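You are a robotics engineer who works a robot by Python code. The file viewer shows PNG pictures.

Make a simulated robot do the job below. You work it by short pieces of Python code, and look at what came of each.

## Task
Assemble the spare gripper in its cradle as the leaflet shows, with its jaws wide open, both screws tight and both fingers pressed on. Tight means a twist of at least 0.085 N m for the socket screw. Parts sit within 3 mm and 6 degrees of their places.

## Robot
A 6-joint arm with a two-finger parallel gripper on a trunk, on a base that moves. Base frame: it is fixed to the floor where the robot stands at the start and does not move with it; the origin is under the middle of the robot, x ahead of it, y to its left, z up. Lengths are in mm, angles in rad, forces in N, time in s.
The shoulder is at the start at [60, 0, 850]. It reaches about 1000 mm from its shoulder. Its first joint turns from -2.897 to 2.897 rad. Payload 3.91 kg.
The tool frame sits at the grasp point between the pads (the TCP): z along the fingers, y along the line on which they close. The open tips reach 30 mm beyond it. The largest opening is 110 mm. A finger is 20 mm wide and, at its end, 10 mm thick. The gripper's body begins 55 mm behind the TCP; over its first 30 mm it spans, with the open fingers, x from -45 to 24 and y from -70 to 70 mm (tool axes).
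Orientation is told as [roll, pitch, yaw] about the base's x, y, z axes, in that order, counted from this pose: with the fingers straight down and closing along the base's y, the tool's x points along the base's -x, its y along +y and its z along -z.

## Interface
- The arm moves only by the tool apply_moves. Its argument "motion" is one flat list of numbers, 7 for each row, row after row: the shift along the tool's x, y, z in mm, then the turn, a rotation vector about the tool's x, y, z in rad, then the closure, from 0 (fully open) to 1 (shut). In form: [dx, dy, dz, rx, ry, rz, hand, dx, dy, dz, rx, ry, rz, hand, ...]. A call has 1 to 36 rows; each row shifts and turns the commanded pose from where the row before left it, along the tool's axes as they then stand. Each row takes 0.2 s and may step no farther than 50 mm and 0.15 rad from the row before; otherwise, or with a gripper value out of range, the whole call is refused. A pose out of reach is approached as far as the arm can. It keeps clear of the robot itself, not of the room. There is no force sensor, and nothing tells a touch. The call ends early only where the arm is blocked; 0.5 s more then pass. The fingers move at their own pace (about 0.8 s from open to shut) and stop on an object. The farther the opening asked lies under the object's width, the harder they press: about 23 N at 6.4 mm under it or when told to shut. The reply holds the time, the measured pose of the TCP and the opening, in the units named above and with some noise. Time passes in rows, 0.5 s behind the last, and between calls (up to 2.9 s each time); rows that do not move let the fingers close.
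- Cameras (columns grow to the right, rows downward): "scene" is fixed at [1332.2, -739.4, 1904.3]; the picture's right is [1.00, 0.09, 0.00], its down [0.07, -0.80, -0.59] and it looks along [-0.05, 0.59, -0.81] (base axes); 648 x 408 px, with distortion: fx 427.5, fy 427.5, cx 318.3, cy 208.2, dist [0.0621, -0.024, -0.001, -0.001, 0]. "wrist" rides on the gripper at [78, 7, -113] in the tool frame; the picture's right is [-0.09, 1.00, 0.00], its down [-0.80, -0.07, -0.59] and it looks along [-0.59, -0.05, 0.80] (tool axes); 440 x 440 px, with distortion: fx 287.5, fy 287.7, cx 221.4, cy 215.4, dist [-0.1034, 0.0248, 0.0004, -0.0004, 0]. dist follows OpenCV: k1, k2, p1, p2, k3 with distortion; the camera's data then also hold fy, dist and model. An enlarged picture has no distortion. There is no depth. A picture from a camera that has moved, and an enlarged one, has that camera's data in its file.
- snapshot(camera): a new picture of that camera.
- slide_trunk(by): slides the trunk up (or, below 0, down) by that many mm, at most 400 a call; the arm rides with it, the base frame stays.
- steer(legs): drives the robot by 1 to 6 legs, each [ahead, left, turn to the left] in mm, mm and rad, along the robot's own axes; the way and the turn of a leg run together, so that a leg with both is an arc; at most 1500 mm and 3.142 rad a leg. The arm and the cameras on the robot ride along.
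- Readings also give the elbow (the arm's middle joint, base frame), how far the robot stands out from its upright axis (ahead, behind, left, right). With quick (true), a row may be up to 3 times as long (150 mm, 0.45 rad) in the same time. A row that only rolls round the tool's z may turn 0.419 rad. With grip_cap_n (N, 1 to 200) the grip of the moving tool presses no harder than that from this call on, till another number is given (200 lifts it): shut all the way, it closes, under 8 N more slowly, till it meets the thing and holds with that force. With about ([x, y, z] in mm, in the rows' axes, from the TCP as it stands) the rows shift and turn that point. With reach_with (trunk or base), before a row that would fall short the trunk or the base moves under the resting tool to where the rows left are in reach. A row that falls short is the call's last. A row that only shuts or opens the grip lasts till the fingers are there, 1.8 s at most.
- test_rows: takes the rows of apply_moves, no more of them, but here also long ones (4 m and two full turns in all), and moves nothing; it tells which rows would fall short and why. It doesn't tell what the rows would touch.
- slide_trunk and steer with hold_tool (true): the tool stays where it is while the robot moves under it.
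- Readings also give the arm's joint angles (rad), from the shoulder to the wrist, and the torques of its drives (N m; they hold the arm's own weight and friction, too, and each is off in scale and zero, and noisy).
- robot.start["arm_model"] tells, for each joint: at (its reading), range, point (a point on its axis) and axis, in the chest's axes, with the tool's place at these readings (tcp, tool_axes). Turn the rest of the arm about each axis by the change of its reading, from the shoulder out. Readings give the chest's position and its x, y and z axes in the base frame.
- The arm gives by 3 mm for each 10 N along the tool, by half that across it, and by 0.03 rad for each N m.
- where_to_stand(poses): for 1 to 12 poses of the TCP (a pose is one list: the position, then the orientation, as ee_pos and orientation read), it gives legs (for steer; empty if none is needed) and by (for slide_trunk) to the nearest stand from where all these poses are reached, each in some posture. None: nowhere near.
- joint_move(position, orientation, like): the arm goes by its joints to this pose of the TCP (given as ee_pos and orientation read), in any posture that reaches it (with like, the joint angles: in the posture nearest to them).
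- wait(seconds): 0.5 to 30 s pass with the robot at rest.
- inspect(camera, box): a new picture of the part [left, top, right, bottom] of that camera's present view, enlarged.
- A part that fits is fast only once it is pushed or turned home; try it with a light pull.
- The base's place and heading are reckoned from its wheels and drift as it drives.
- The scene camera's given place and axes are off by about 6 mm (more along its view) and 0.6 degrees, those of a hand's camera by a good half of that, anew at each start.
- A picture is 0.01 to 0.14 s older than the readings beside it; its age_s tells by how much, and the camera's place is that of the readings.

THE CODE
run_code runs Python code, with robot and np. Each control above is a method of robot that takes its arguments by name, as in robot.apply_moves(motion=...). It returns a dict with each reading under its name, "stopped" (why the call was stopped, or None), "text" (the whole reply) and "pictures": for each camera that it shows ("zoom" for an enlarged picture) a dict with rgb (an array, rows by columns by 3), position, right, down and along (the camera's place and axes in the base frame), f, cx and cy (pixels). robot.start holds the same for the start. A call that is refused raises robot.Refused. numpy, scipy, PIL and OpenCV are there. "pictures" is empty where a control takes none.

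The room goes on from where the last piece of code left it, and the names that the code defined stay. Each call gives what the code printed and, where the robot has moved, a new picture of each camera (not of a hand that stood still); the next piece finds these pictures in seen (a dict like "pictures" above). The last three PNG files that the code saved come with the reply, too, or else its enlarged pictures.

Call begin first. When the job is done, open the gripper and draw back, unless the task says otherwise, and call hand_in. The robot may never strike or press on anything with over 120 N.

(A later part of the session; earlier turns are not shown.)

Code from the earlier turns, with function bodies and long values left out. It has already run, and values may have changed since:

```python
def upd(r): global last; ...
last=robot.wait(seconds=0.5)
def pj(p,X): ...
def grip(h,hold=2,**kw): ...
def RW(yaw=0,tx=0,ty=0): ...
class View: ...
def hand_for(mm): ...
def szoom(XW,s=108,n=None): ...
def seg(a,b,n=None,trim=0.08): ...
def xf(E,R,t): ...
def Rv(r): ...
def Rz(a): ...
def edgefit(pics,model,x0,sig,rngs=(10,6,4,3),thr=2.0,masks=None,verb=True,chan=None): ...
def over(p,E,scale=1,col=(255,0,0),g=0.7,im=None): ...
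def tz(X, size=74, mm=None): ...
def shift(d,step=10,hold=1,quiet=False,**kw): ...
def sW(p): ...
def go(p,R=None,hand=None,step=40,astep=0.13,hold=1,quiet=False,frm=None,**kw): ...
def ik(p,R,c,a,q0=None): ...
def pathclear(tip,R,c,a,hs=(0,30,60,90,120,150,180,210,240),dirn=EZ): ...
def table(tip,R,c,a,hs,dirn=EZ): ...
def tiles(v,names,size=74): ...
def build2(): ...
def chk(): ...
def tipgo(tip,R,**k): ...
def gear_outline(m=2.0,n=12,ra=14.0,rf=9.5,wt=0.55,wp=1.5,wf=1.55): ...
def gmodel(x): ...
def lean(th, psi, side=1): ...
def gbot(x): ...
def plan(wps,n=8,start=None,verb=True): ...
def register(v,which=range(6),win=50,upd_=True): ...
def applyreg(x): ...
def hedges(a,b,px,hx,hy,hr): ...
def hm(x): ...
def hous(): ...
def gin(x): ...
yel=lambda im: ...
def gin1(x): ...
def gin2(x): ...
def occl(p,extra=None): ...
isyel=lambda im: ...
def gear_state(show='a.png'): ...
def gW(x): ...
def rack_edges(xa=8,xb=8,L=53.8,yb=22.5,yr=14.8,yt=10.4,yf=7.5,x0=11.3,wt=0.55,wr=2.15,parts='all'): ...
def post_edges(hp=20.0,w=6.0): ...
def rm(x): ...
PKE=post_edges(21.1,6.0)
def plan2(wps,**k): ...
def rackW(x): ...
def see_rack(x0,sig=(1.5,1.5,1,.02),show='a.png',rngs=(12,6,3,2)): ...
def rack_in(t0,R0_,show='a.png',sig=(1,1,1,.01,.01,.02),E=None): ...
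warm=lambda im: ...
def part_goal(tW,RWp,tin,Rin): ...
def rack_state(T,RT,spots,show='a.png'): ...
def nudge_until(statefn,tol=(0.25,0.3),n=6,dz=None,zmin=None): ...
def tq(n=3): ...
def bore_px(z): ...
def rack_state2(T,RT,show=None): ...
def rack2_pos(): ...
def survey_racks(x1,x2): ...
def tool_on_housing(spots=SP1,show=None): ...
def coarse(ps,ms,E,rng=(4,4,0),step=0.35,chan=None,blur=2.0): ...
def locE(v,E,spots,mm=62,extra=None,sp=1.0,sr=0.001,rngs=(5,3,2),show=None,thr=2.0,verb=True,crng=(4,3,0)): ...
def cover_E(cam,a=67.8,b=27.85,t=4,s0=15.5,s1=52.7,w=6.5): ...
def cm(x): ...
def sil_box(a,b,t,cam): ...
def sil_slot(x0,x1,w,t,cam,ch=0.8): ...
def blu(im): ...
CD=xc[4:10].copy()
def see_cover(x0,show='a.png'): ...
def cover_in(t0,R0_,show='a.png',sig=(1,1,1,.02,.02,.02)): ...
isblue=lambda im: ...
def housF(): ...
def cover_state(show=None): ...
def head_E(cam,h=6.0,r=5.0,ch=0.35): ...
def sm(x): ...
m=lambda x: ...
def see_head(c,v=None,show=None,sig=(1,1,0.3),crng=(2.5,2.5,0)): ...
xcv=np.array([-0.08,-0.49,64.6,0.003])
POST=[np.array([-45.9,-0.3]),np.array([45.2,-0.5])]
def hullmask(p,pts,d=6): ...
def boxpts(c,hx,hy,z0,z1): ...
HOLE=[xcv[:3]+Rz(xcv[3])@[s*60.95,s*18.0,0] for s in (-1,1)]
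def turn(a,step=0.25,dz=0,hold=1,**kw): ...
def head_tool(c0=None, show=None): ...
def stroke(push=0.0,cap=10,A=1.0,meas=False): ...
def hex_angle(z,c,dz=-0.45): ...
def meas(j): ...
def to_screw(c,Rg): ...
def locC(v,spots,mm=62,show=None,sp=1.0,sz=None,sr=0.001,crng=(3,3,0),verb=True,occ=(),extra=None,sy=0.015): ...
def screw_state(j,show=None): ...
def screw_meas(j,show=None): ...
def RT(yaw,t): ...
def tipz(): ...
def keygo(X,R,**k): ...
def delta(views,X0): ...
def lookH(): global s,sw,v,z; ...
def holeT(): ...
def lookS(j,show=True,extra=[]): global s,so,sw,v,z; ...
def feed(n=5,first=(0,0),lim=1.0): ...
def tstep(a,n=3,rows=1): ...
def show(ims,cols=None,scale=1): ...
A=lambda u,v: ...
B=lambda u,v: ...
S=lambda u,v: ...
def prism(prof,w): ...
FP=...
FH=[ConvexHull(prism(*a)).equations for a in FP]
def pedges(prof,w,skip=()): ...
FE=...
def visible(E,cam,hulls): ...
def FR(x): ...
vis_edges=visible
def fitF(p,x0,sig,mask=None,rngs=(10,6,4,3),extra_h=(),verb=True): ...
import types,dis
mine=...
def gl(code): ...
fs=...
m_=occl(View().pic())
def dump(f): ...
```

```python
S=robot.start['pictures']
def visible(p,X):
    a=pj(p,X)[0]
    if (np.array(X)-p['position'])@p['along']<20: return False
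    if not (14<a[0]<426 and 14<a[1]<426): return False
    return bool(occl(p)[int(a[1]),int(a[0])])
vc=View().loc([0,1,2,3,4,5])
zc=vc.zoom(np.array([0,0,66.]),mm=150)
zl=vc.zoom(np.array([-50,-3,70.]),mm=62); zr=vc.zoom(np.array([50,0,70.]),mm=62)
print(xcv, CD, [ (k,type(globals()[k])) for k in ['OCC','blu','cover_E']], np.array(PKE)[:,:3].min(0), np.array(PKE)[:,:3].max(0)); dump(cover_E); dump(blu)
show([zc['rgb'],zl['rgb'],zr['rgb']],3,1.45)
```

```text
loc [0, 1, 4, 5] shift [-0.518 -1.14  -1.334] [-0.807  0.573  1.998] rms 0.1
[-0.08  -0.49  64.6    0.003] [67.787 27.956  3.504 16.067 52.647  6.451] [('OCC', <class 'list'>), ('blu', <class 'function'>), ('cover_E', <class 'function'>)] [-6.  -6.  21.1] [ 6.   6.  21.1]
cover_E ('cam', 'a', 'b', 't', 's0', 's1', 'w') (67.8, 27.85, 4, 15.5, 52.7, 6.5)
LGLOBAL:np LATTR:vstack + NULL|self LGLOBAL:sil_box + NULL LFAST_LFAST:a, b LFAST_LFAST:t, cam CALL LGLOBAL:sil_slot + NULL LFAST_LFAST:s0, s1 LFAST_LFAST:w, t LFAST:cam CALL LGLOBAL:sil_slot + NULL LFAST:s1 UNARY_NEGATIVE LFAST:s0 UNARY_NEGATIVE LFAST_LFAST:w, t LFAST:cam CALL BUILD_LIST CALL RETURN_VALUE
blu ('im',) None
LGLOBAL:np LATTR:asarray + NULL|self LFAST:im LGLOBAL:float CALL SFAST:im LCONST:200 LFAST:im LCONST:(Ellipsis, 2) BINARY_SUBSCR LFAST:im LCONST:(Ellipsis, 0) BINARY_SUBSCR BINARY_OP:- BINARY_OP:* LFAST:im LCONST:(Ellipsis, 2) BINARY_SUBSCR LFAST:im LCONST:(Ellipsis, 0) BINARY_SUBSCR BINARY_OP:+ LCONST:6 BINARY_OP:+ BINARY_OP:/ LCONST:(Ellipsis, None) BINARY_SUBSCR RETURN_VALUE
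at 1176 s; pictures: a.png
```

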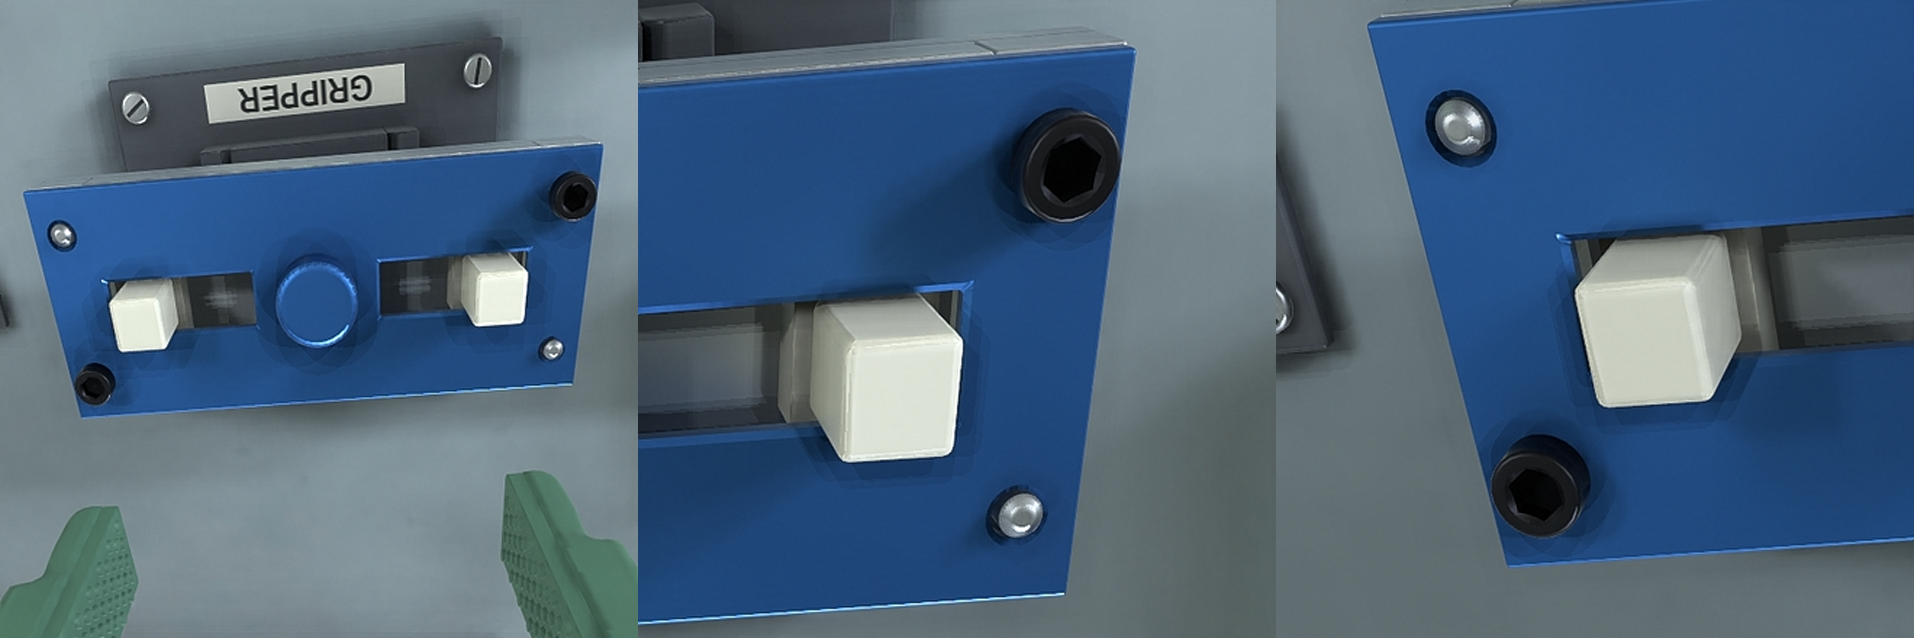

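```python
def fitCover(v,ps,x0=None,sig=(1,1,0.01,0.02)):
    x0=np.array(xcv if x0 is None else x0,float)
    E0=cover_E(Rz(-x0[3])@(v.o-x0[:3]),*CD)
    m=lambda x: xf(E0,Rz(x[3]),x[:3])
    ms=[occl(p) for p in ps]
    x=edgefit(ps,m,x0,list(sig),rngs=(8,5,3,2),masks=ms,chan=blu)
    return x,m(x)
xc2,Ec=fitCover(vc,[zc,zl,zr],sig=(1,1,1,0.02))
def post_E(cam,h=15.0,a=6.0,ch=0.5):
    # silhouette of a chamfered square post whose top is at z=0
    E=[]; sx=np.sign(cam[0]); sy=np.sign(cam[1])
    E.append(seg(np.array([-sx*(a-ch*0.5),-a+1,-ch*0.3]),np.array([-sx*(a-ch*0.5),a-1,-ch*0.3])) if abs(cam[0])>a else np.zeros((0,6)))
    E.append(seg(np.array([-a+1,-sy*(a-ch*0.5),-ch*0.3]),np.array([a-1,-sy*(a-ch*0.5),-ch*0.3])))
    if abs(cam[0])>a:
        E.append(seg(np.array([-sx*(a-0.15),sy*(a-0.15),-1.]),np.array([-sx*(a-0.15),sy*(a-0.15),-h])))
        E.append(seg(np.array([sx*(a-0.15),-sy*(a-0.15),-1.]),np.array([sx*(a-0.15),-sy*(a-0.15),-h])))
    return np.vstack(E)
PX=[]; ims=[]
for j,p in enumerate([zl,zr]):
    x0=np.array([POST[j][0],POST[j][1],81.0,xc2[3]])
    E0=post_E(vc.o-x0[:3]); m=lambda x: xf(E0,Rz(x[3]),x[:3])
    x=edgefit([p],m,x0,[1,1,0.01,0.002],rngs=(8,5,3)); PX.append(x)
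    print('in cover frame',Rz(-xc2[3])@(x[:3]-xc2[:3]))
    ims.append(over(p,np.vstack([Ec,m(x),xf(PKE,Rz(x[3]),x[:3]-[0,0,21.1])]),scale=2))
show(ims)
```

```text
fit [ 0.313  0.122 64.52  -0.019] sd [0.015 0.017 0.045 0.   ] n [472, 130, 138] rms 0.59
fit [-45.892   1.086  81.     -0.019] sd [0.051 0.05  0.01  0.002] n [30] rms 0.66
in cover frame [-46.215   0.068  16.48 ]
fit [43.427 -0.649 81.    -0.02 ] sd [0.045 0.044 0.01  0.002] n [48] rms 0.79
in cover frame [43.121  0.065 16.479]
at 1176 s; pictures: a.png
```

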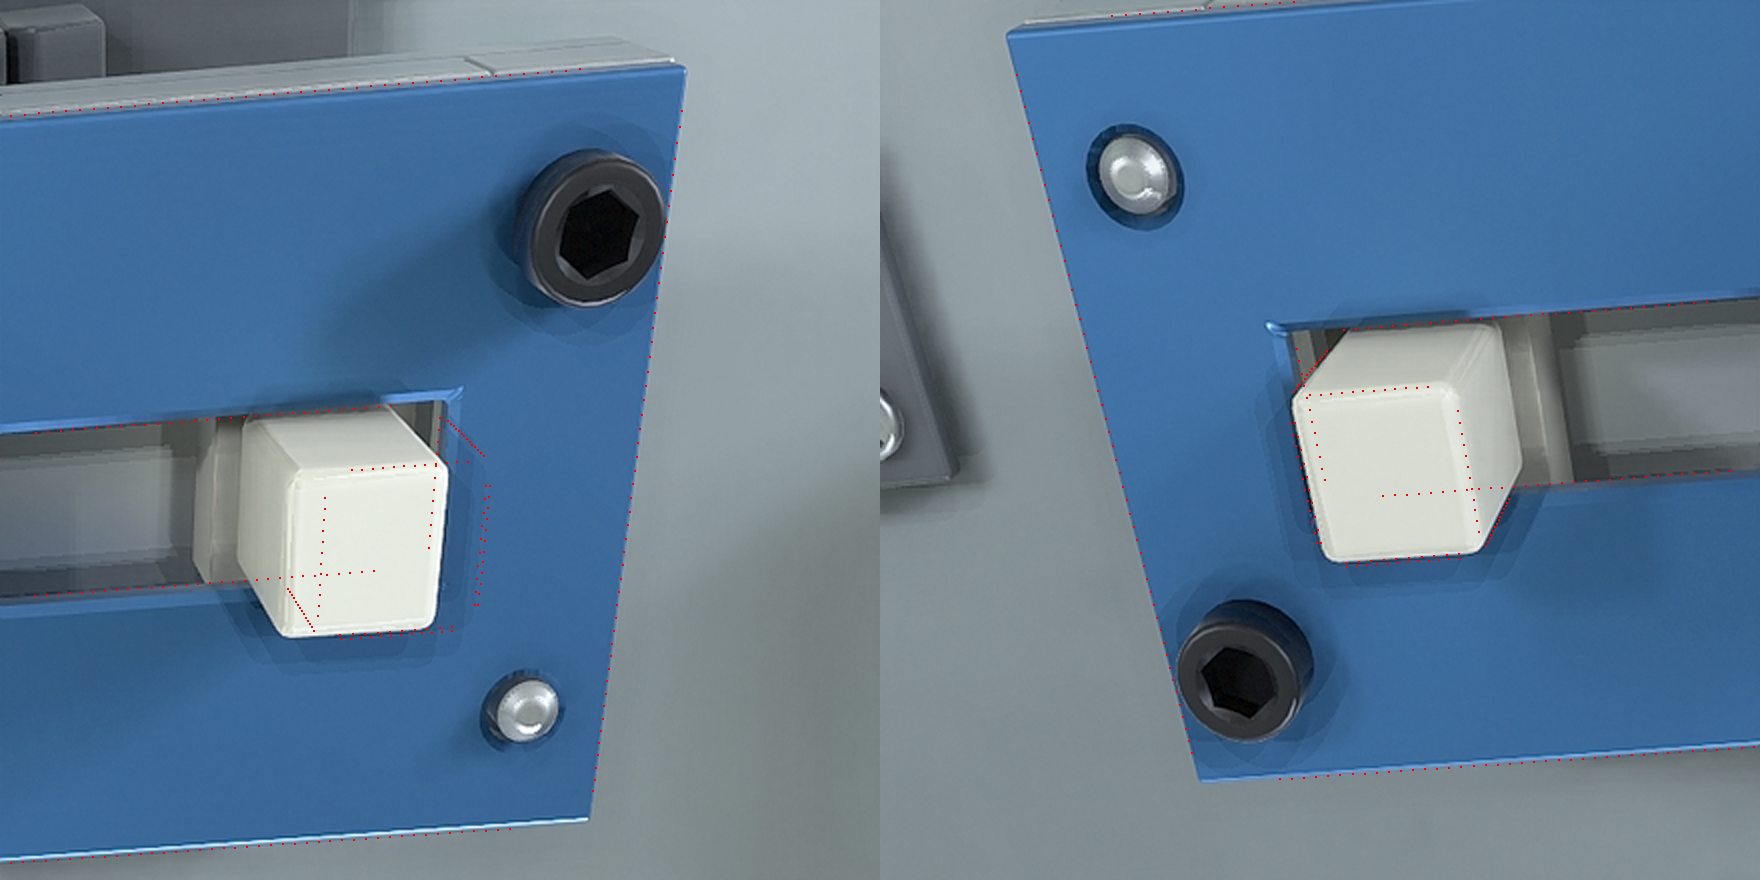

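```python
def fitPosts(v,ps,xc,guess):
    out=[];ims=[]
    for j,p in enumerate(ps):
        x0=np.r_[xc[:3]+Rz(xc[3])@np.array([guess[j],0,16.48]),xc[3]]
        E0=post_E(Rz(-xc[3])@(v.o-x0[:3])); m=lambda x: xf(E0,Rz(x[3]),x[:3])
        x=edgefit([p],m,x0,[1,1,0.01,0.002],rngs=(10,5,3),verb=False); out.append(Rz(-xc[3])@(x[:3]-xc[:3]))
        ims.append(over(p,m(x),scale=1.5))
    print('posts in cover frame',np.round(out,2).tolist())
    return out,ims
pp,ims=fitPosts(vc,[zl,zr],xc2,[-43.3,43.1])
upd(robot.wait(seconds=20))
vc=View().loc([0,1,4,5])
zc=vc.zoom(np.array([0,0,66.]),mm=150); zl=vc.zoom(np.array([-50,-3,70.]),mm=62); zr=vc.zoom(np.array([50,0,70.]),mm=62)
xc2,Ec=fitCover(vc,[zc,zl,zr],x0=xc2,sig=(1,1,1,0.02))
pp,ims2=fitPosts(vc,[zl,zr],xc2,[-43.3,43.1]); show(ims2)
```

```text
posts in cover frame [[-43.44, 0.06, 16.48], [43.11, 0.06, 16.48]]
loc [0, 1, 4, 5] shift [-0.444 -1.157 -1.25 ] [-0.812  0.522  1.894] rms 0.1
fit [ 0.317  0.133 64.501 -0.02 ] sd [0.015 0.017 0.045 0.   ] n [471, 132, 143] rms 0.6
posts in cover frame [[-43.44, 0.05, 16.48], [43.11, 0.09, 16.48]]
at 1196 s; pictures: scene, wrist, a.png
```

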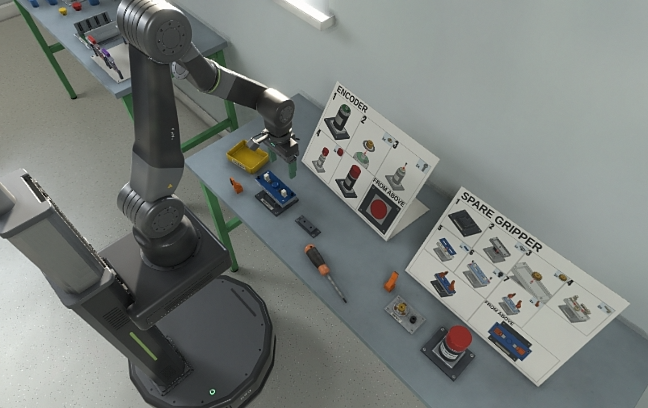

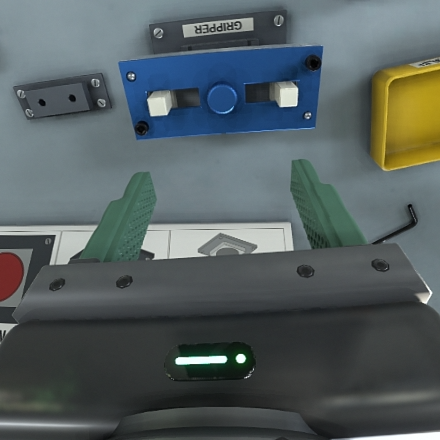

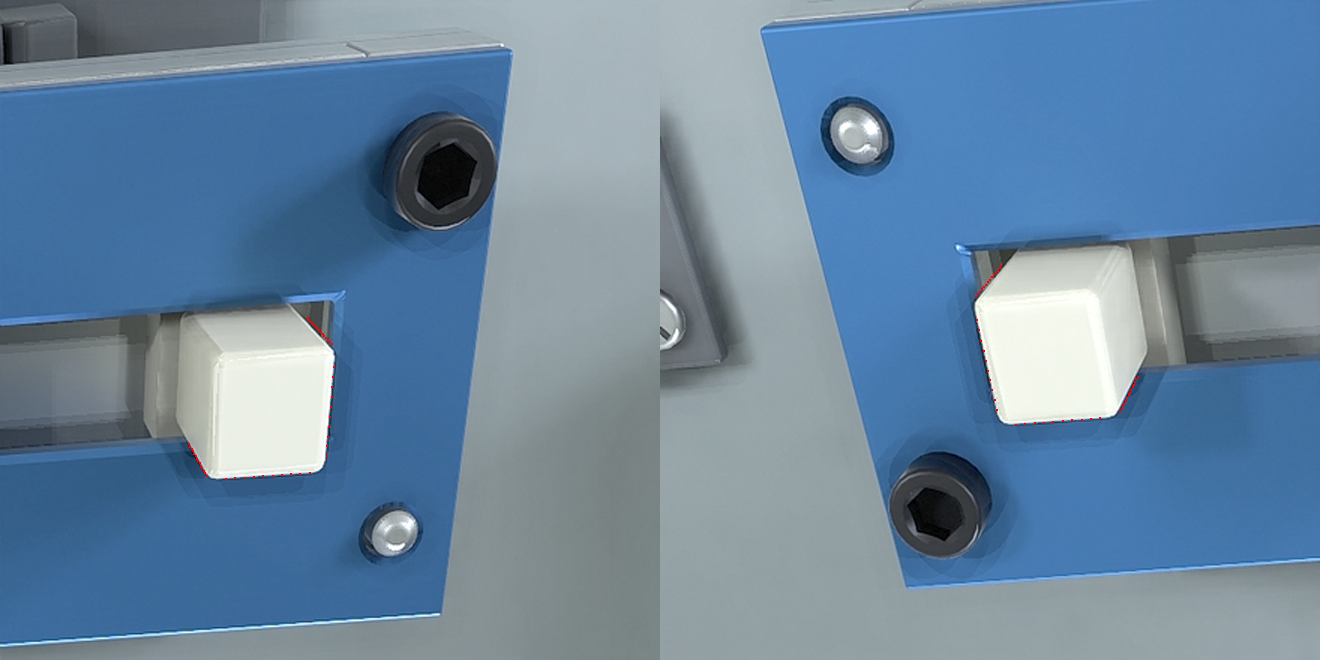

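```python
xcv=xc2.copy(); xcv[2]=64.6
XF1=np.array([-112.2,-69.3,-0.5]); fa=-1.708; fx_=np.array([np.cos(fa),np.sin(fa),0])
Rf=RW(fa+np.pi/2)
tipgo(XF1+1.5*fx_+[0,0,125],Rf,hand=hand_for(36),quiet=True,hold=0)
tipgo(XF1+1.5*fx_+[0,0,74],Rf,step=20,quiet=True)
def seeF(X,a,show_=True,loc=None,sig=(2,2,1.5,0.05,1e-4,1e-4)):
    v=View()
    if loc: v.loc(loc)
    p=v.zoom(X+[0,0,30]+5*np.array([np.cos(a),np.sin(a),0]),mm=70)
    x,E=fitF(p,np.r_[X,a,0,0],list(sig),mask=occl(p))
    pt,Rt=v.tool(); tin=Rt.T@(x[:3]-pt); ax=Rt.T@FR(x)
    print('finger in tool',np.round(tin,2),'yaw err',round(float(np.arctan2(ax[1,0],ax[0,0])),3),'axis',np.round(ax[:,2],3))
    if show_: show([over(p,E,scale=1.6)])
    return v,x,tin
v,x,tin=seeF(XF1,fa,loc=[0,1,2,3])
```

```text
clear [('fing-L1', 247), ('body-L1', 263), ('wrist-L1', 288), ('cam-L1', 356), ('fore-L1', 366)] tq [0.04, -9.92, 0.38, -5.37, -0.53, 0.13, -0.2]
   clear [('fing-L1', 231), ('body-L1', 242), ('wrist-L1', 267), ('cam-L1', 335), ('fore-L1', 344)] tq [0.1, -12.14, 0.31, -3.24, -0.45, -0.07, -0.17]
loc [0] shift [-0.516  0.265 -0.298] [0.05  0.364 0.238] rms 0.01
fit [-112.27   -69.002    0.103   -1.712   -0.       0.   ] sd [0.023 0.09  0.227 0.001 0.    0.   ] n [346] rms 0.48
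finger in tool [ -5.04  -0.16 102.49] yaw err 0.003 axis [ 0.007  0.004 -1.   ]
at 1199 s; pictures: scene, wrist, a.png
```

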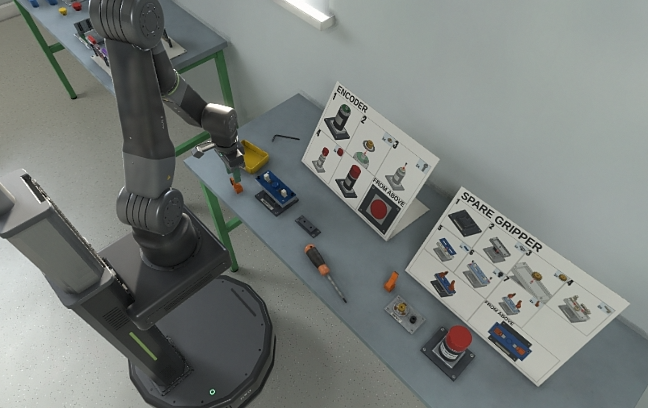

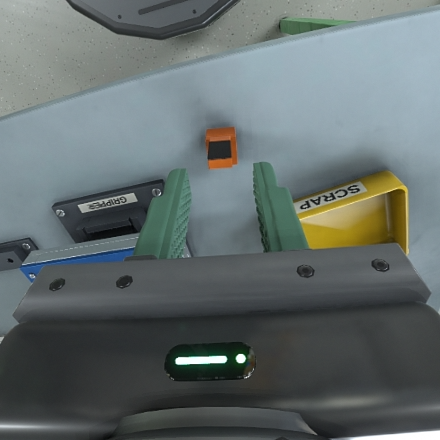

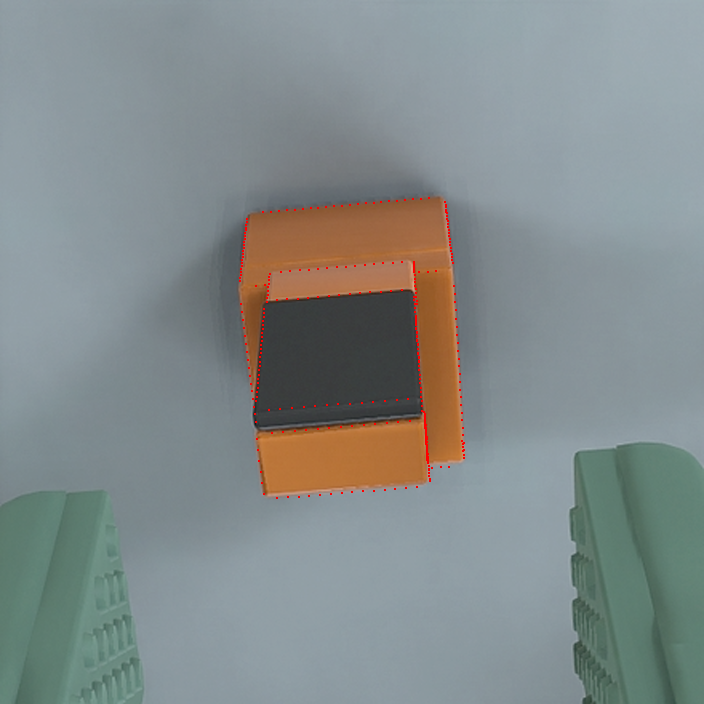

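```python
TINF=np.array([-2.0,-0.3,53.4])
d=tin-TINF-[0,0,5]; shift(v.tool()[1]@d,step=12)
v,x,tin=seeF(XF1,fa)
```

```text
t 1200.0 W [-112.78  -68.67   57.1 ] yaw,tilt [-0.138 -0.005  0.005] open 36.4 q [-0.492, 0.649, 0.0, 2.173, 0.017, 0.319, 0.62]
    ee [-113.1  -67.5   60.7] tq [-0.55, -14.31, 0.09, -1.74, -0.3, -0.04, -0.18]
fit [-111.475  -67.513   -2.123   -1.727   -0.       0.   ] sd [0.033 0.093 0.179 0.002 0.    0.   ] n [348] rms 0.65
finger in tool [-1.67 -1.39 59.21] yaw err 0.019 axis [ 0.006  0.004 -1.   ]
at 1200 s; pictures: scene, wrist, a.png
```

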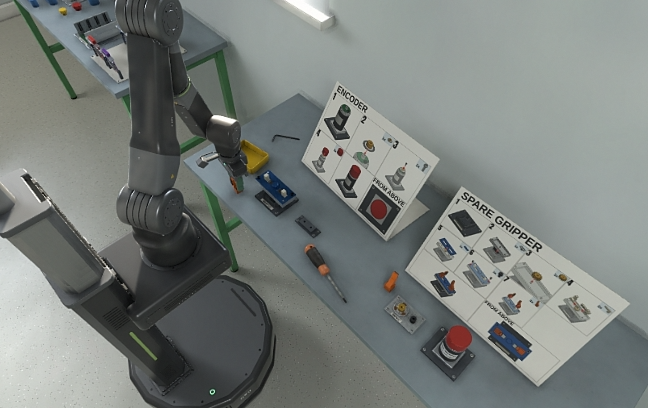

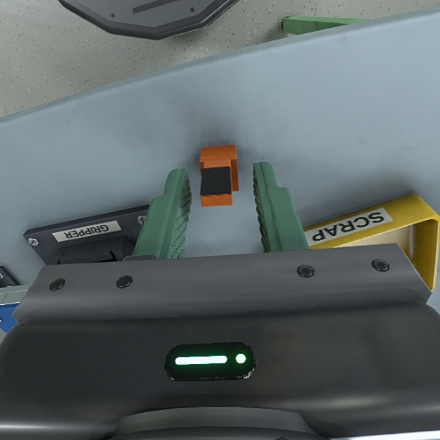

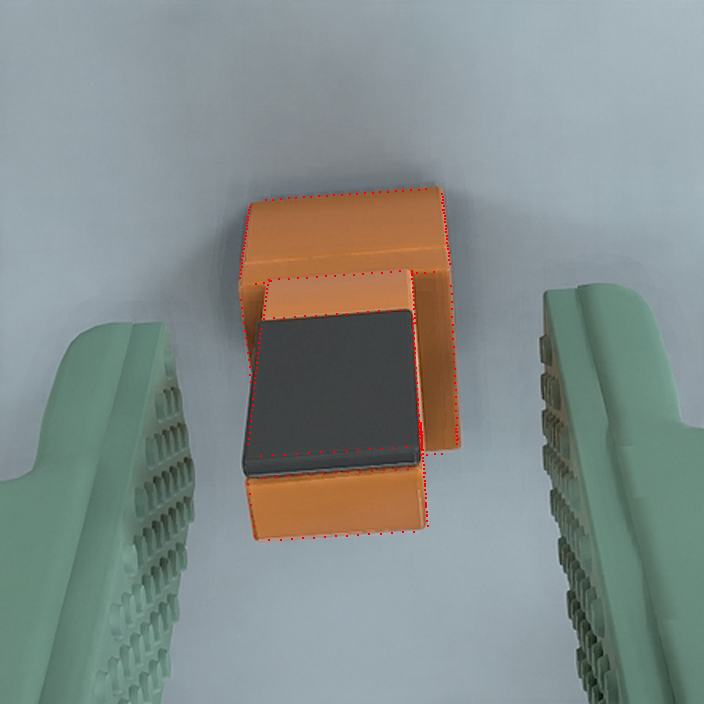

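```python
d=tin-TINF; shift(v.tool()[1]@d,step=3,quiet=True)
grip(hand_for(26),hold=2)
v,x,tin=seeF(XF1,fa,show_=False)
p=tz(np.array([5,0,25.]),mm=70); s=szoom(XF1+[0,0,30],30)
show([p['rgb'],s['rgb']],2,1.4)
```

```text
fit [-112.195  -68.445   -1.944   -1.716    0.       0.   ] sd [0.029 0.083 0.149 0.002 0.    0.   ] n [327] rms 0.61
finger in tool [-2.37  0.59 52.95] yaw err 0.006 axis [ 0.    0.01 -1.  ]
at 1202 s; pictures: scene, wrist, a.png
```

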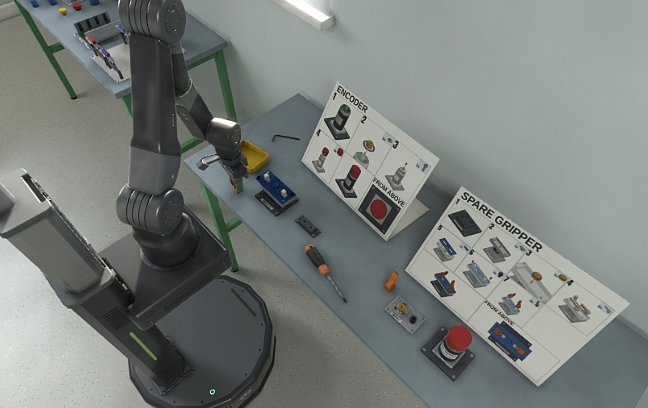

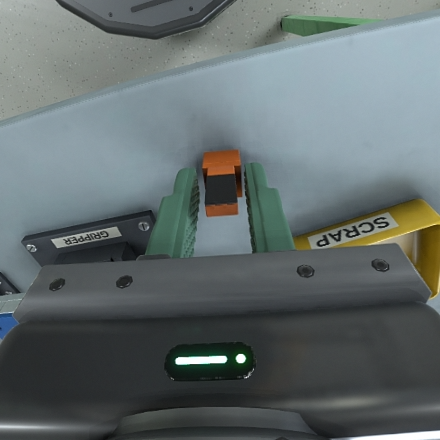

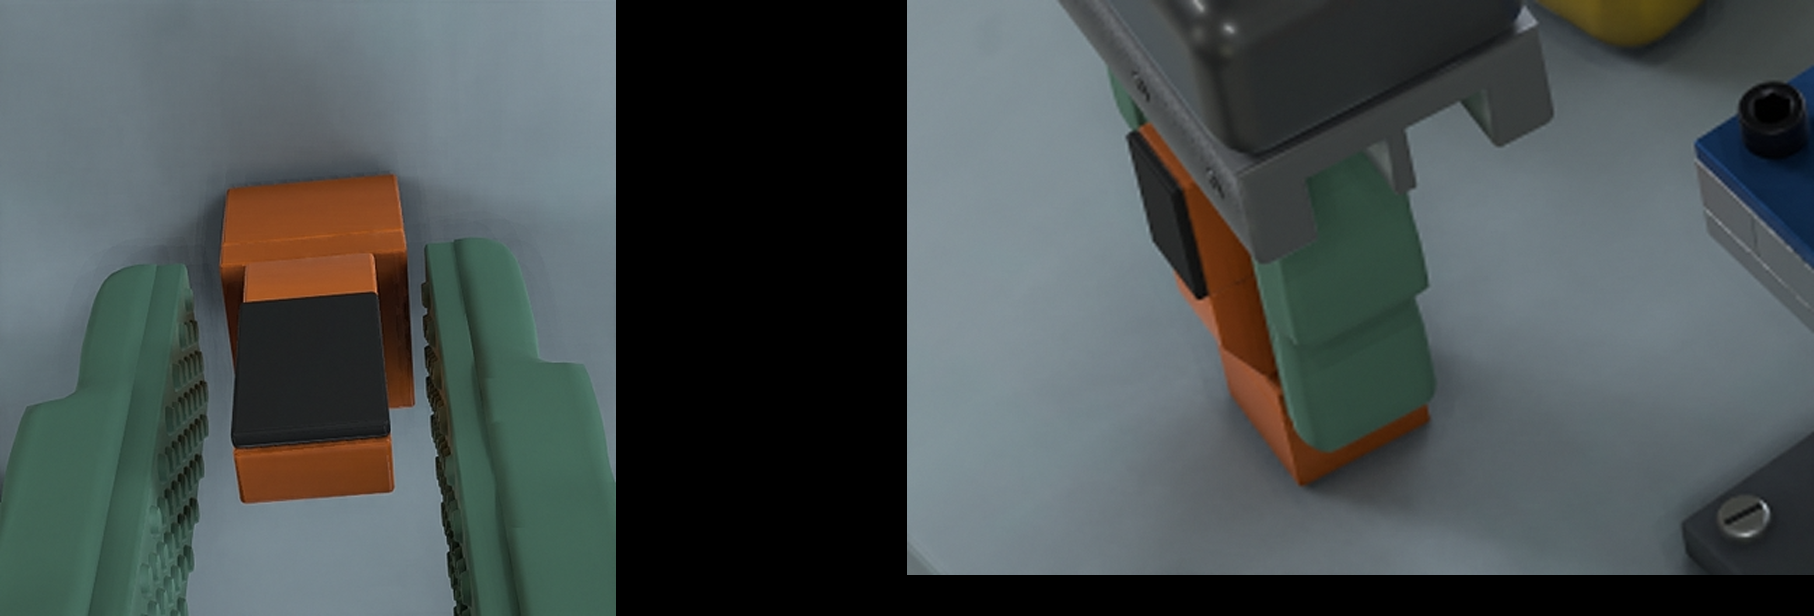

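```python
shift(v.tool()[1]@np.array([0,0.7,-1.2]),quiet=True)
grip(1.0,hold=4,grip_cap_n=200); print(last['opening'])
def inhand(t0=None,show_=True):
    t0=TINF if t0 is None else t0
    p=tz(np.array([5,0,25.]),mm=70)
    Rb=np.diag([1,-1,-1.])
    ok=vis_edges(FE,Rb.T@(np.array(p['position'])-t0),FH); E=FE[ok]
    m=lambda x: xf(E,Rv(x[3:])@Rb,x[:3])
    # hide what the pads cover
    keep=~((np.abs(E[:,1])>6.5)&(E[:,2]>21)&(E[:,0]<13)); E=E[keep]
    x=edgefit([p],m,np.r_[t0,0,0,0],[2,1,2,0.01,0.01,0.01],rngs=(10,6,4,3))
    if show_: show([over(p,m(x),scale=1.8)])
    return x[:3],Rv(x[3:])@Rb
if last['opening']<16:
    shift(np.array([0,0,25.]),step=8,quiet=True)
    tinF,RinF=inhand()
```

```text
13.4
fit [-1.924 -0.366 53.219  0.011 -0.01  -0.001] sd [0.128 0.044 0.32  0.001 0.002 0.003] n [259] rms 0.68
at 1205 s; pictures: scene, wrist, a.png
```

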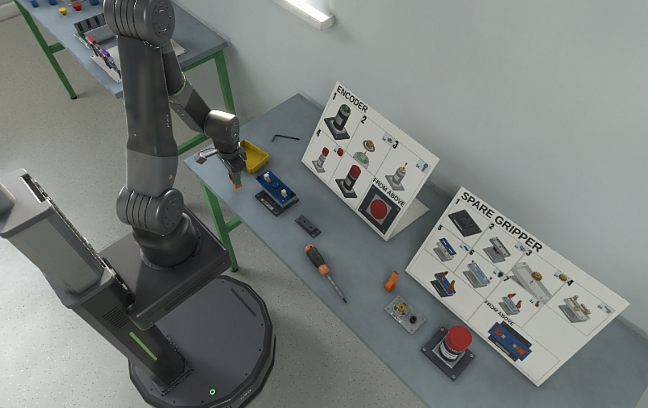

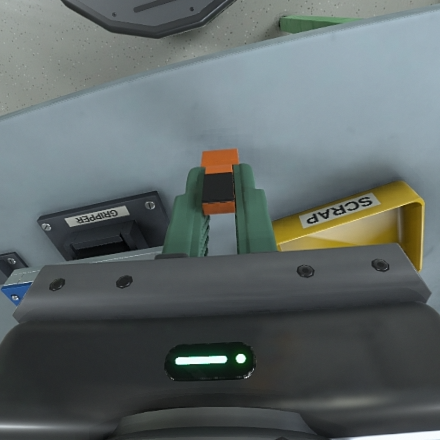

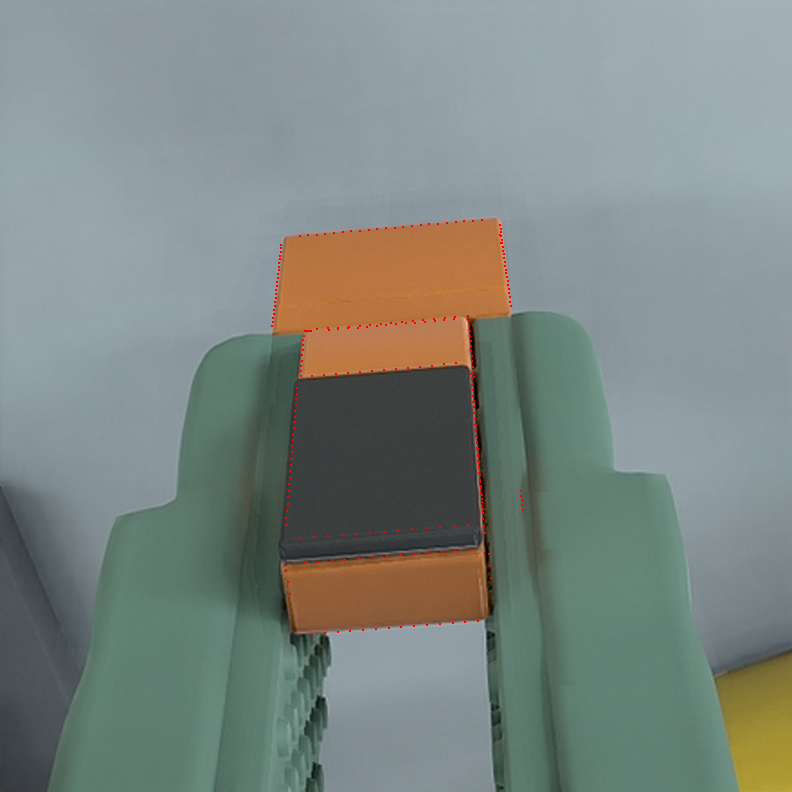

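```python
def Fgo(X,a,**k):
    R=RW(a+np.pi/2); return go(np.array(X,float)-R@tinF,R,**k)
PL=xcv[:3]+Rz(xcv[3])@np.array([-43.44,0.06,16.4]); print(PL)
shift(np.array([0,0,90.]),step=25,quiet=True)
Fgo([-75,-30,120],-0.9,quiet=True,hold=0)
Fgo(PL+[0,0,35],xcv[3],quiet=True)
Fgo(PL+[0,0,16],xcv[3],step=8)
dump(hullmask); dump(occl)
v=View().loc([0,1,2,3]); z=v.zoom(PL+[3,0,0],mm=62); s=szoom(PL+[0,0,5],24)
show([z['rgb'],s['rgb']],2,1.5)
```

```text
[-43.113   1.049  81.   ]
t 1211.6 W [-41.29  -0.71 150.94] yaw,tilt [ 1.547 -0.001 -0.002] open 13.4 q [-0.209, 0.447, 0.0, 1.969, -0.003, 0.728, -1.332]
hullmask ('p', 'pts', 'd', 'm') (6,)
LGLOBAL:np LATTR:zeros + NULL|self LFAST:p LCONST:'rgb' BINARY_SUBSCR LATTR:shape LCONST:None LCONST:2 BINARY_SLICE LGLOBAL:np LATTR:uint8 CALL SFAST:m LGLOBAL:cv2 LATTR:fillConvexPoly + NULL|self LFAST:m LGLOBAL:cv2 LATTR:convexHull + NULL|self LGLOBAL:np LATTR:clip + NULL|self LGLOBAL:pj + NULL LFAST_LFAST:p, pts CALL LCONST:-2000 LCONST:2000 CALL LATTR:astype + NULL|self LGLOBAL:np LATTR:int32 CALL CALL LCONST:1 CALL POP_TOP LGLOBAL:cv2 LATTR:dilate + NULL|self LFAST:m LGLOBAL:np LATTR:ones + NULL|self LCONST:2 LFAST:d BINARY_OP:* LCONST:1 BINARY_OP:+ LCONST:2 LFAST:d BINARY_OP:* LCONST:1 BINARY_OP:+ BUILD_TUPLE CALL CALL LCONST:0 COMPARE_OP:== RETURN_VALUE
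occl ('p', 'extra', 'im', 'r', 'g', 'b', 'm', 'q', 'e', 'yy', 'xx') (None,)
LGLOBAL:np LATTR:asarray + NULL|self LFAST:p LCONST:'rgb' BINARY_SUBSCR LGLOBAL:float CALL SFAST_LFAST:im, im LCONST:(Ellipsis, 0) BINARY_SUBSCR LFAST:im LCONST:(Ellipsis, 1) BINARY_SUBSCR LFAST:im LCONST:(Ellipsis, 2) BINARY_SUBSCR SFAST_SFAST:b, g SFAST:r LFAST_LFAST:g, r BINARY_OP:- LCONST:0.17 LFAST:g BINARY_OP:* COMPARE_OP:> LFAST_LFAST:g, b BINARY_OP:- LCONST:0.02 LFAST:g BINARY_OP:* COMPARE_OP:> BINARY_OP:& LFAST:g LCONST:15 COMPARE_OP:> BINARY_OP:& SFAST:m LGLOBAL:cv2 LATTR:morphologyEx + NULL|self LFAST:m LATTR:astype + NULL|self LGLOBAL:np LATTR:uint8 CALL LGLOBAL:cv2 LATTR:MORPH_OPEN LGLOBAL:np LATTR:ones + NULL|self LCONST:(3, 3) CALL CALL LCONST:0 COMPARE_OP:> SFAST:m LFAST:extra POP_JUMP_IF_NONE:to L1 LFAST_LFAST:m, extra LFAST:im CALL BINARY_OP:|= SFAST:m LGLOBAL:intool + NULL LFAST:p CALL SFAST:q LGLOBAL:pj + NULL LFAST:q BUILD_LIST LCONST:(23.2, -60, -55) LIST_EXTEND BUILD_LIST LCONST:(23.2, 60, -55) LIST_EXTEND BUILD_LIST CALL SFAST:e LGLOBAL:np LATTR:mgrid LCONST:None LFAST:im LATTR:shape LCONST:0 BINARY_SUBSCR BUILD_SLICE LCONST:None LFAST:im LATTR:shape LCONST:1 BINARY_SUBSCR BUILD_SLICE BUILD_TUPLE BINARY_SUBSCR UNPACK_SEQUENCE SFAST_SFAST:yy, xx LFAST_LFAST:m, yy LFAST:e LCONST:(0, 1) BINARY_SUBSCR LFAST_LFAST:xx, e LCONST:(0, 0) BINARY_SUBSCR BINARY_OP:- LFAST:e LCONST:(1, 1) BINARY_SUBSCR LFAST:e LCONST:(0, 1) BINARY_SUBSCR BINARY_OP:- BINARY_OP:* LFAST:e LCONST:(1, 0) BINARY_SUBSCR LFAST:e LCONST:(0, 0) BINARY_SUBSCR BINARY_OP:- BINARY_OP:/ BINARY_OP:+ LCONST:4 BINARY_OP:- COMPARE_OP:> BINARY_OP:|= SFAST:m LGLOBAL:cv2 LATTR:dilate + NULL|self LFAST:m LATTR:astype + NULL|self LGLOBAL:np LATTR:uint8 CALL LGLOBAL:np LATTR:ones + NULL|self LCONST:(15, 15) CALL CALL LCONST:0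 COMPARE_OP:== RETURN_VALUE
no landmarks
at 1212 s; pictures: scene, wrist, a.png
```

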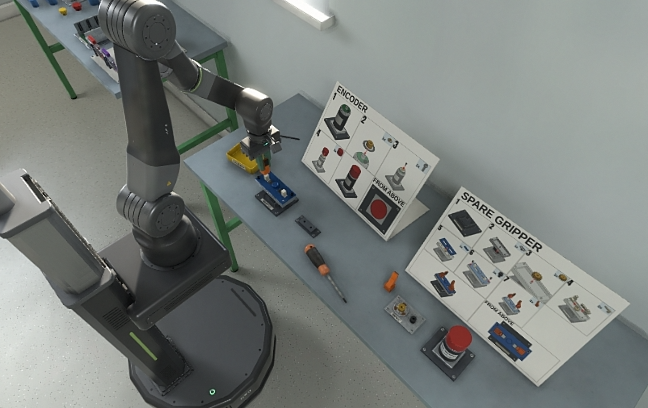

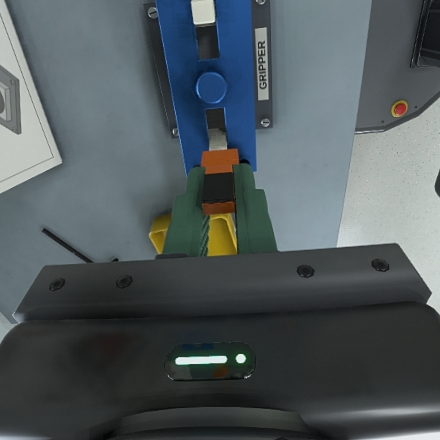

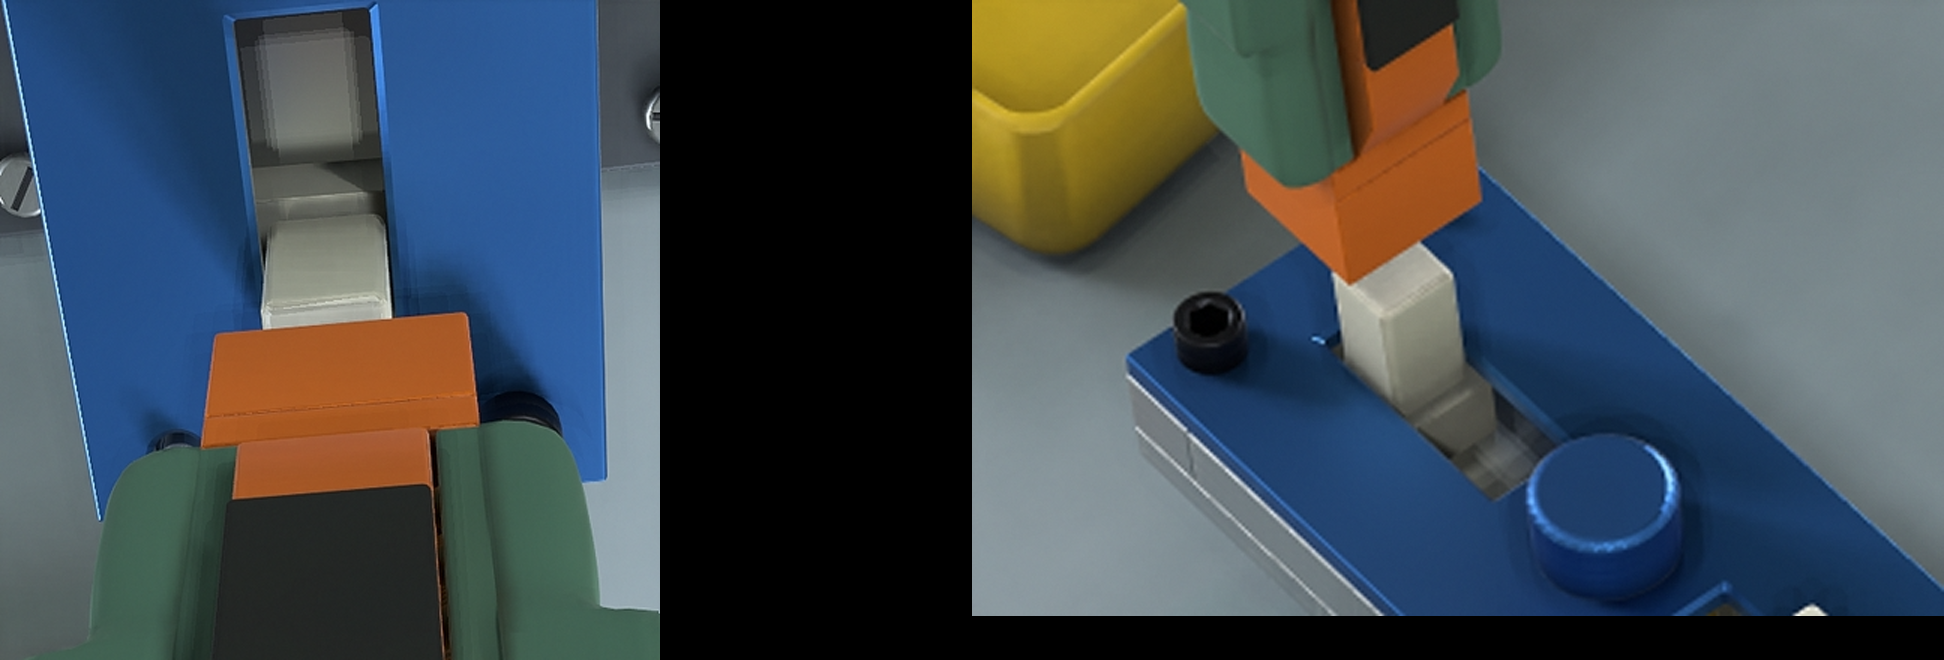

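```python
FB=np.vstack(pedges(*FP[0]))
def cube(c,a,z0,z1,b=None):
    b=a if b is None else b
    return np.array([[c[0]+i*a,c[1]+j*b,z] for i in(-1,1) for j in(-1,1) for z in(z0,z1)],float)
def moved(p,R,t):
    q=dict(p); q['position']=R@np.array(p['position'])+t
    for k in('right','down','along'): q[k]=R@np.array(p[k])
    return q
PLACED={}
def blockers(p,Xf,a,posts):
    m=occl(p)
    if Xf is not None:
        for pr in FP: m&=hullmask(p,prism(*pr)@Rz(a).T+Xf,10)
    for px in posts: m&=hullmask(p,cube((px,0),6,60,81)@Rz(xcv[3]).T+[xcv[0],xcv[1],0],6)
    m&=hullmask(p,cube(xcv,10,64,73),3)
    for h in HOLE: m&=hullmask(p,cube(h,5.3,64,71),3)
    for X,aa in PLACED.values():
        for pr in FP: m&=hullmask(p,prism(*pr)@Rz(aa).T+X,8)
    return m
def regcover(ps,ms,sig,verb=False):
    cam=np.array(ps[0]['position'])
    E0=cover_E(Rz(-xcv[3])@(cam-xcv[:3]),*CD)
    m=lambda x: xf(E0,Rv(np.array([x[4],x[5],0]))@Rz(x[3]),x[:3])
    x0=np.r_[xcv,0,0]
    d0=coarse(ps,ms,m(x0),rng=(3,3,0),chan=blu); x0[:3]+=np.array(d0).ravel()[:3]
    x=edgefit(ps,m,x0,list(sig),rngs=(7,5,3,2),masks=ms,chan=blu,verb=verb)
    Rc=Rv(np.array([x[4],x[5],0]))@Rz(x[3]); R=Rz(xcv[3])@Rc.T
    return R,xcv[:3]-R@x[:3],x
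def stateF(j,a,posts,scene=True,show_=True):
    sg=-1 if j==0 else 1
    v=View(); pt,Rt=v.tool(); Xf=pt+Rt@tinF
    P=xcv[:3]+Rz(xcv[3])@np.array([posts[j],0.06,16.4])
    p1=v.zoom(np.r_[Xf[:2],70]+[-sg*5,0,0],mm=72); p2=v.zoom(np.array([sg*5,0,65.]),mm=72)
    ms=[blockers(p,Xf,a,posts) for p in(p1,p2)]
    R,t,x=regcover([p1,p2],ms,(2,2,1.5,0.01,0.002,0.002))
    Xw=R@Xf+t; Rf=R@Rt@RinF; q1=moved(p1,R,t)
    out='wrist: d %s yaw %.3f tilt %s'%(np.round(Xw-P,2),(np.arctan2(Rf[1,0],Rf[0,0])-a+np.pi)%(2*np.pi)-np.pi,np.round(Rf[:2,2],3))
    Ec=lambda q: xf(cover_E(Rz(-xcv[3])@(np.array(q['position'])-xcv[:3]),*CD),Rz(xcv[3]),xcv[:3])
    Eb=lambda q,X: xf(FB[vis_edges(FB,Rf.T@(np.array(q['position'])-X),FH)&(FB[:,2]<20)],Rf,X)
    ims=[over(q1,np.vstack([Ec(q1),Eb(q1,Xw)]),scale=1.6)]; Xj=Xw
    if scene:
        s=sW(szoom(np.r_[Xf[:2],75],24)); m=blockers(s,Xw,a,posts)
        Rs_,ts_,xs=regcover([s],[m],(2,2,0.01,0.003,1e-4,1e-4)); q2=moved(s,Rs_,ts_)
        # slide along the wrist ray until the scene picture fits
        ray=Xw-np.array(q1['position']); ray/=np.linalg.norm(ray); e1=np.cross(ray,[0,0,1.]); e1/=np.linalg.norm(e1); e2=np.cross(ray,e1)
        E0=Eb(q2,Xw); mm_=lambda y: xf(E0,np.eye(3),y[0]*ray+y[1]*e1+y[2]*e2)
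        y=edgefit([q2],mm_,np.zeros(3),[2,0.02,0.02],rngs=(6,4,3),masks=[occl(q2)],verb=False)
        Xj=Xw+y[0]*ray
        out+='  joint: d %s (ray %.2f) cover seen at %s'%(np.round(Xj-P,2),y[0],np.round(xs[:2],2))
        ims.append(over(q2,np.vstack([Ec(q2),mm_(y)]),scale=1.6))
    print(out)
    if show_: show(ims)
    return Xw-P,Xj-P
posts=[-43.44,43.11]
dw,dj=stateF(0,xcv[3],posts)
```

```text
wrist: d [ 0.05 -2.13 18.19] yaw -0.002 tilt [ 0.007 -0.012]  joint: d [-1.05 -2.   15.96] (ray 2.50) cover seen at [ 0.66 -0.12]
at 1212 s; pictures: a.png
```

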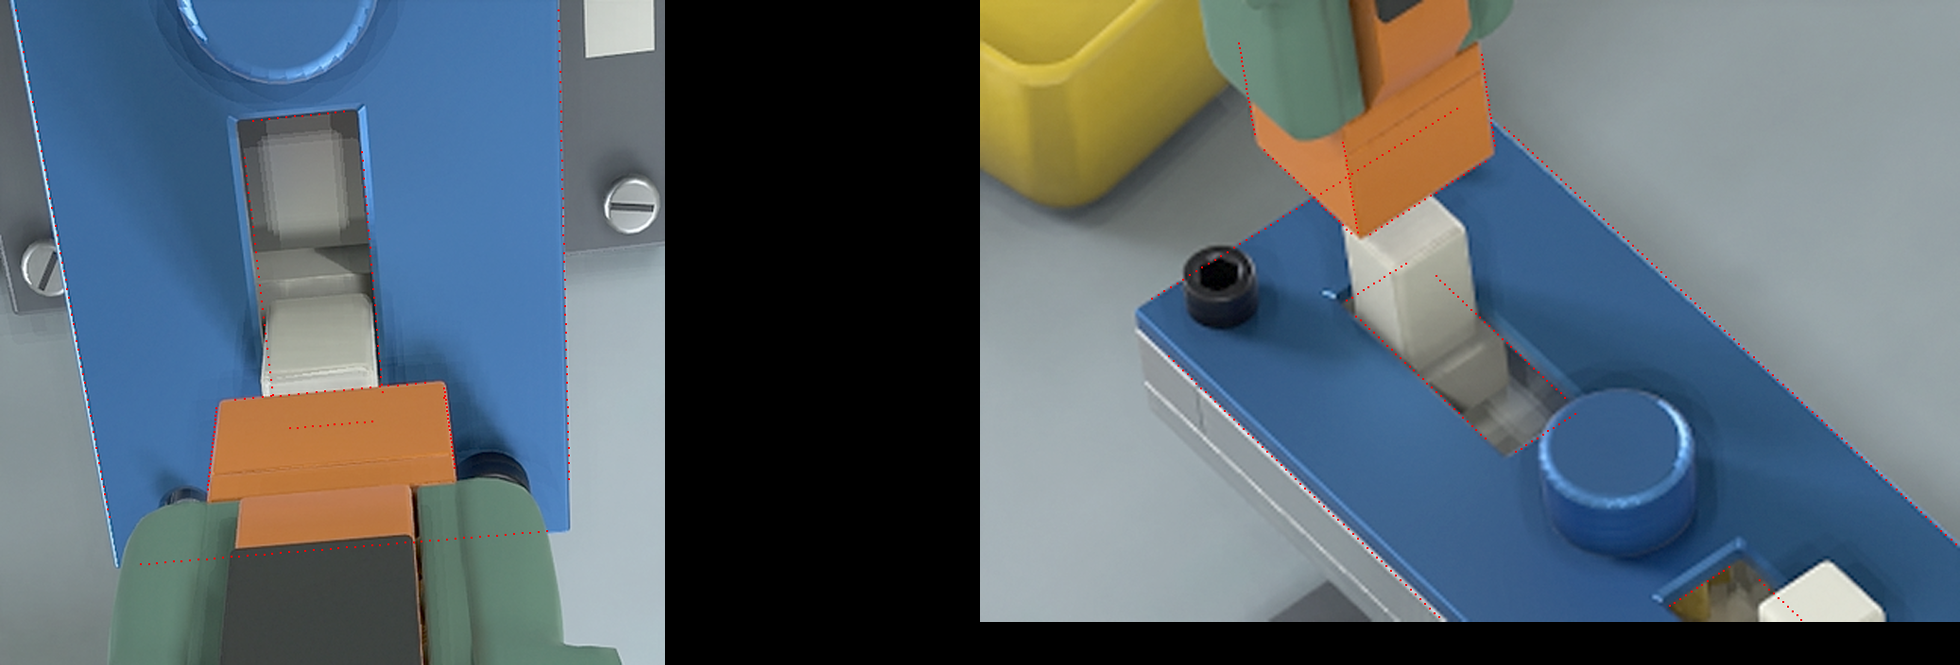

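```python
shift(-dj+[0,0,3.2],step=5,quiet=True)
b0=tq(6); print(b0)
dw,dj=stateF(0,xcv[3],posts)
```

```text
[ -0.313 -13.62    0.275  -5.225  -0.545  -0.     -0.192]
wrist: d [1.4  0.53 5.07] yaw -0.002 tilt [ 0.007 -0.013]  joint: d [0.3  0.67 2.86] (ray 2.47) cover seen at [ 0.69 -0.04]
at 1215 s; pictures: scene, wrist, a.png
```

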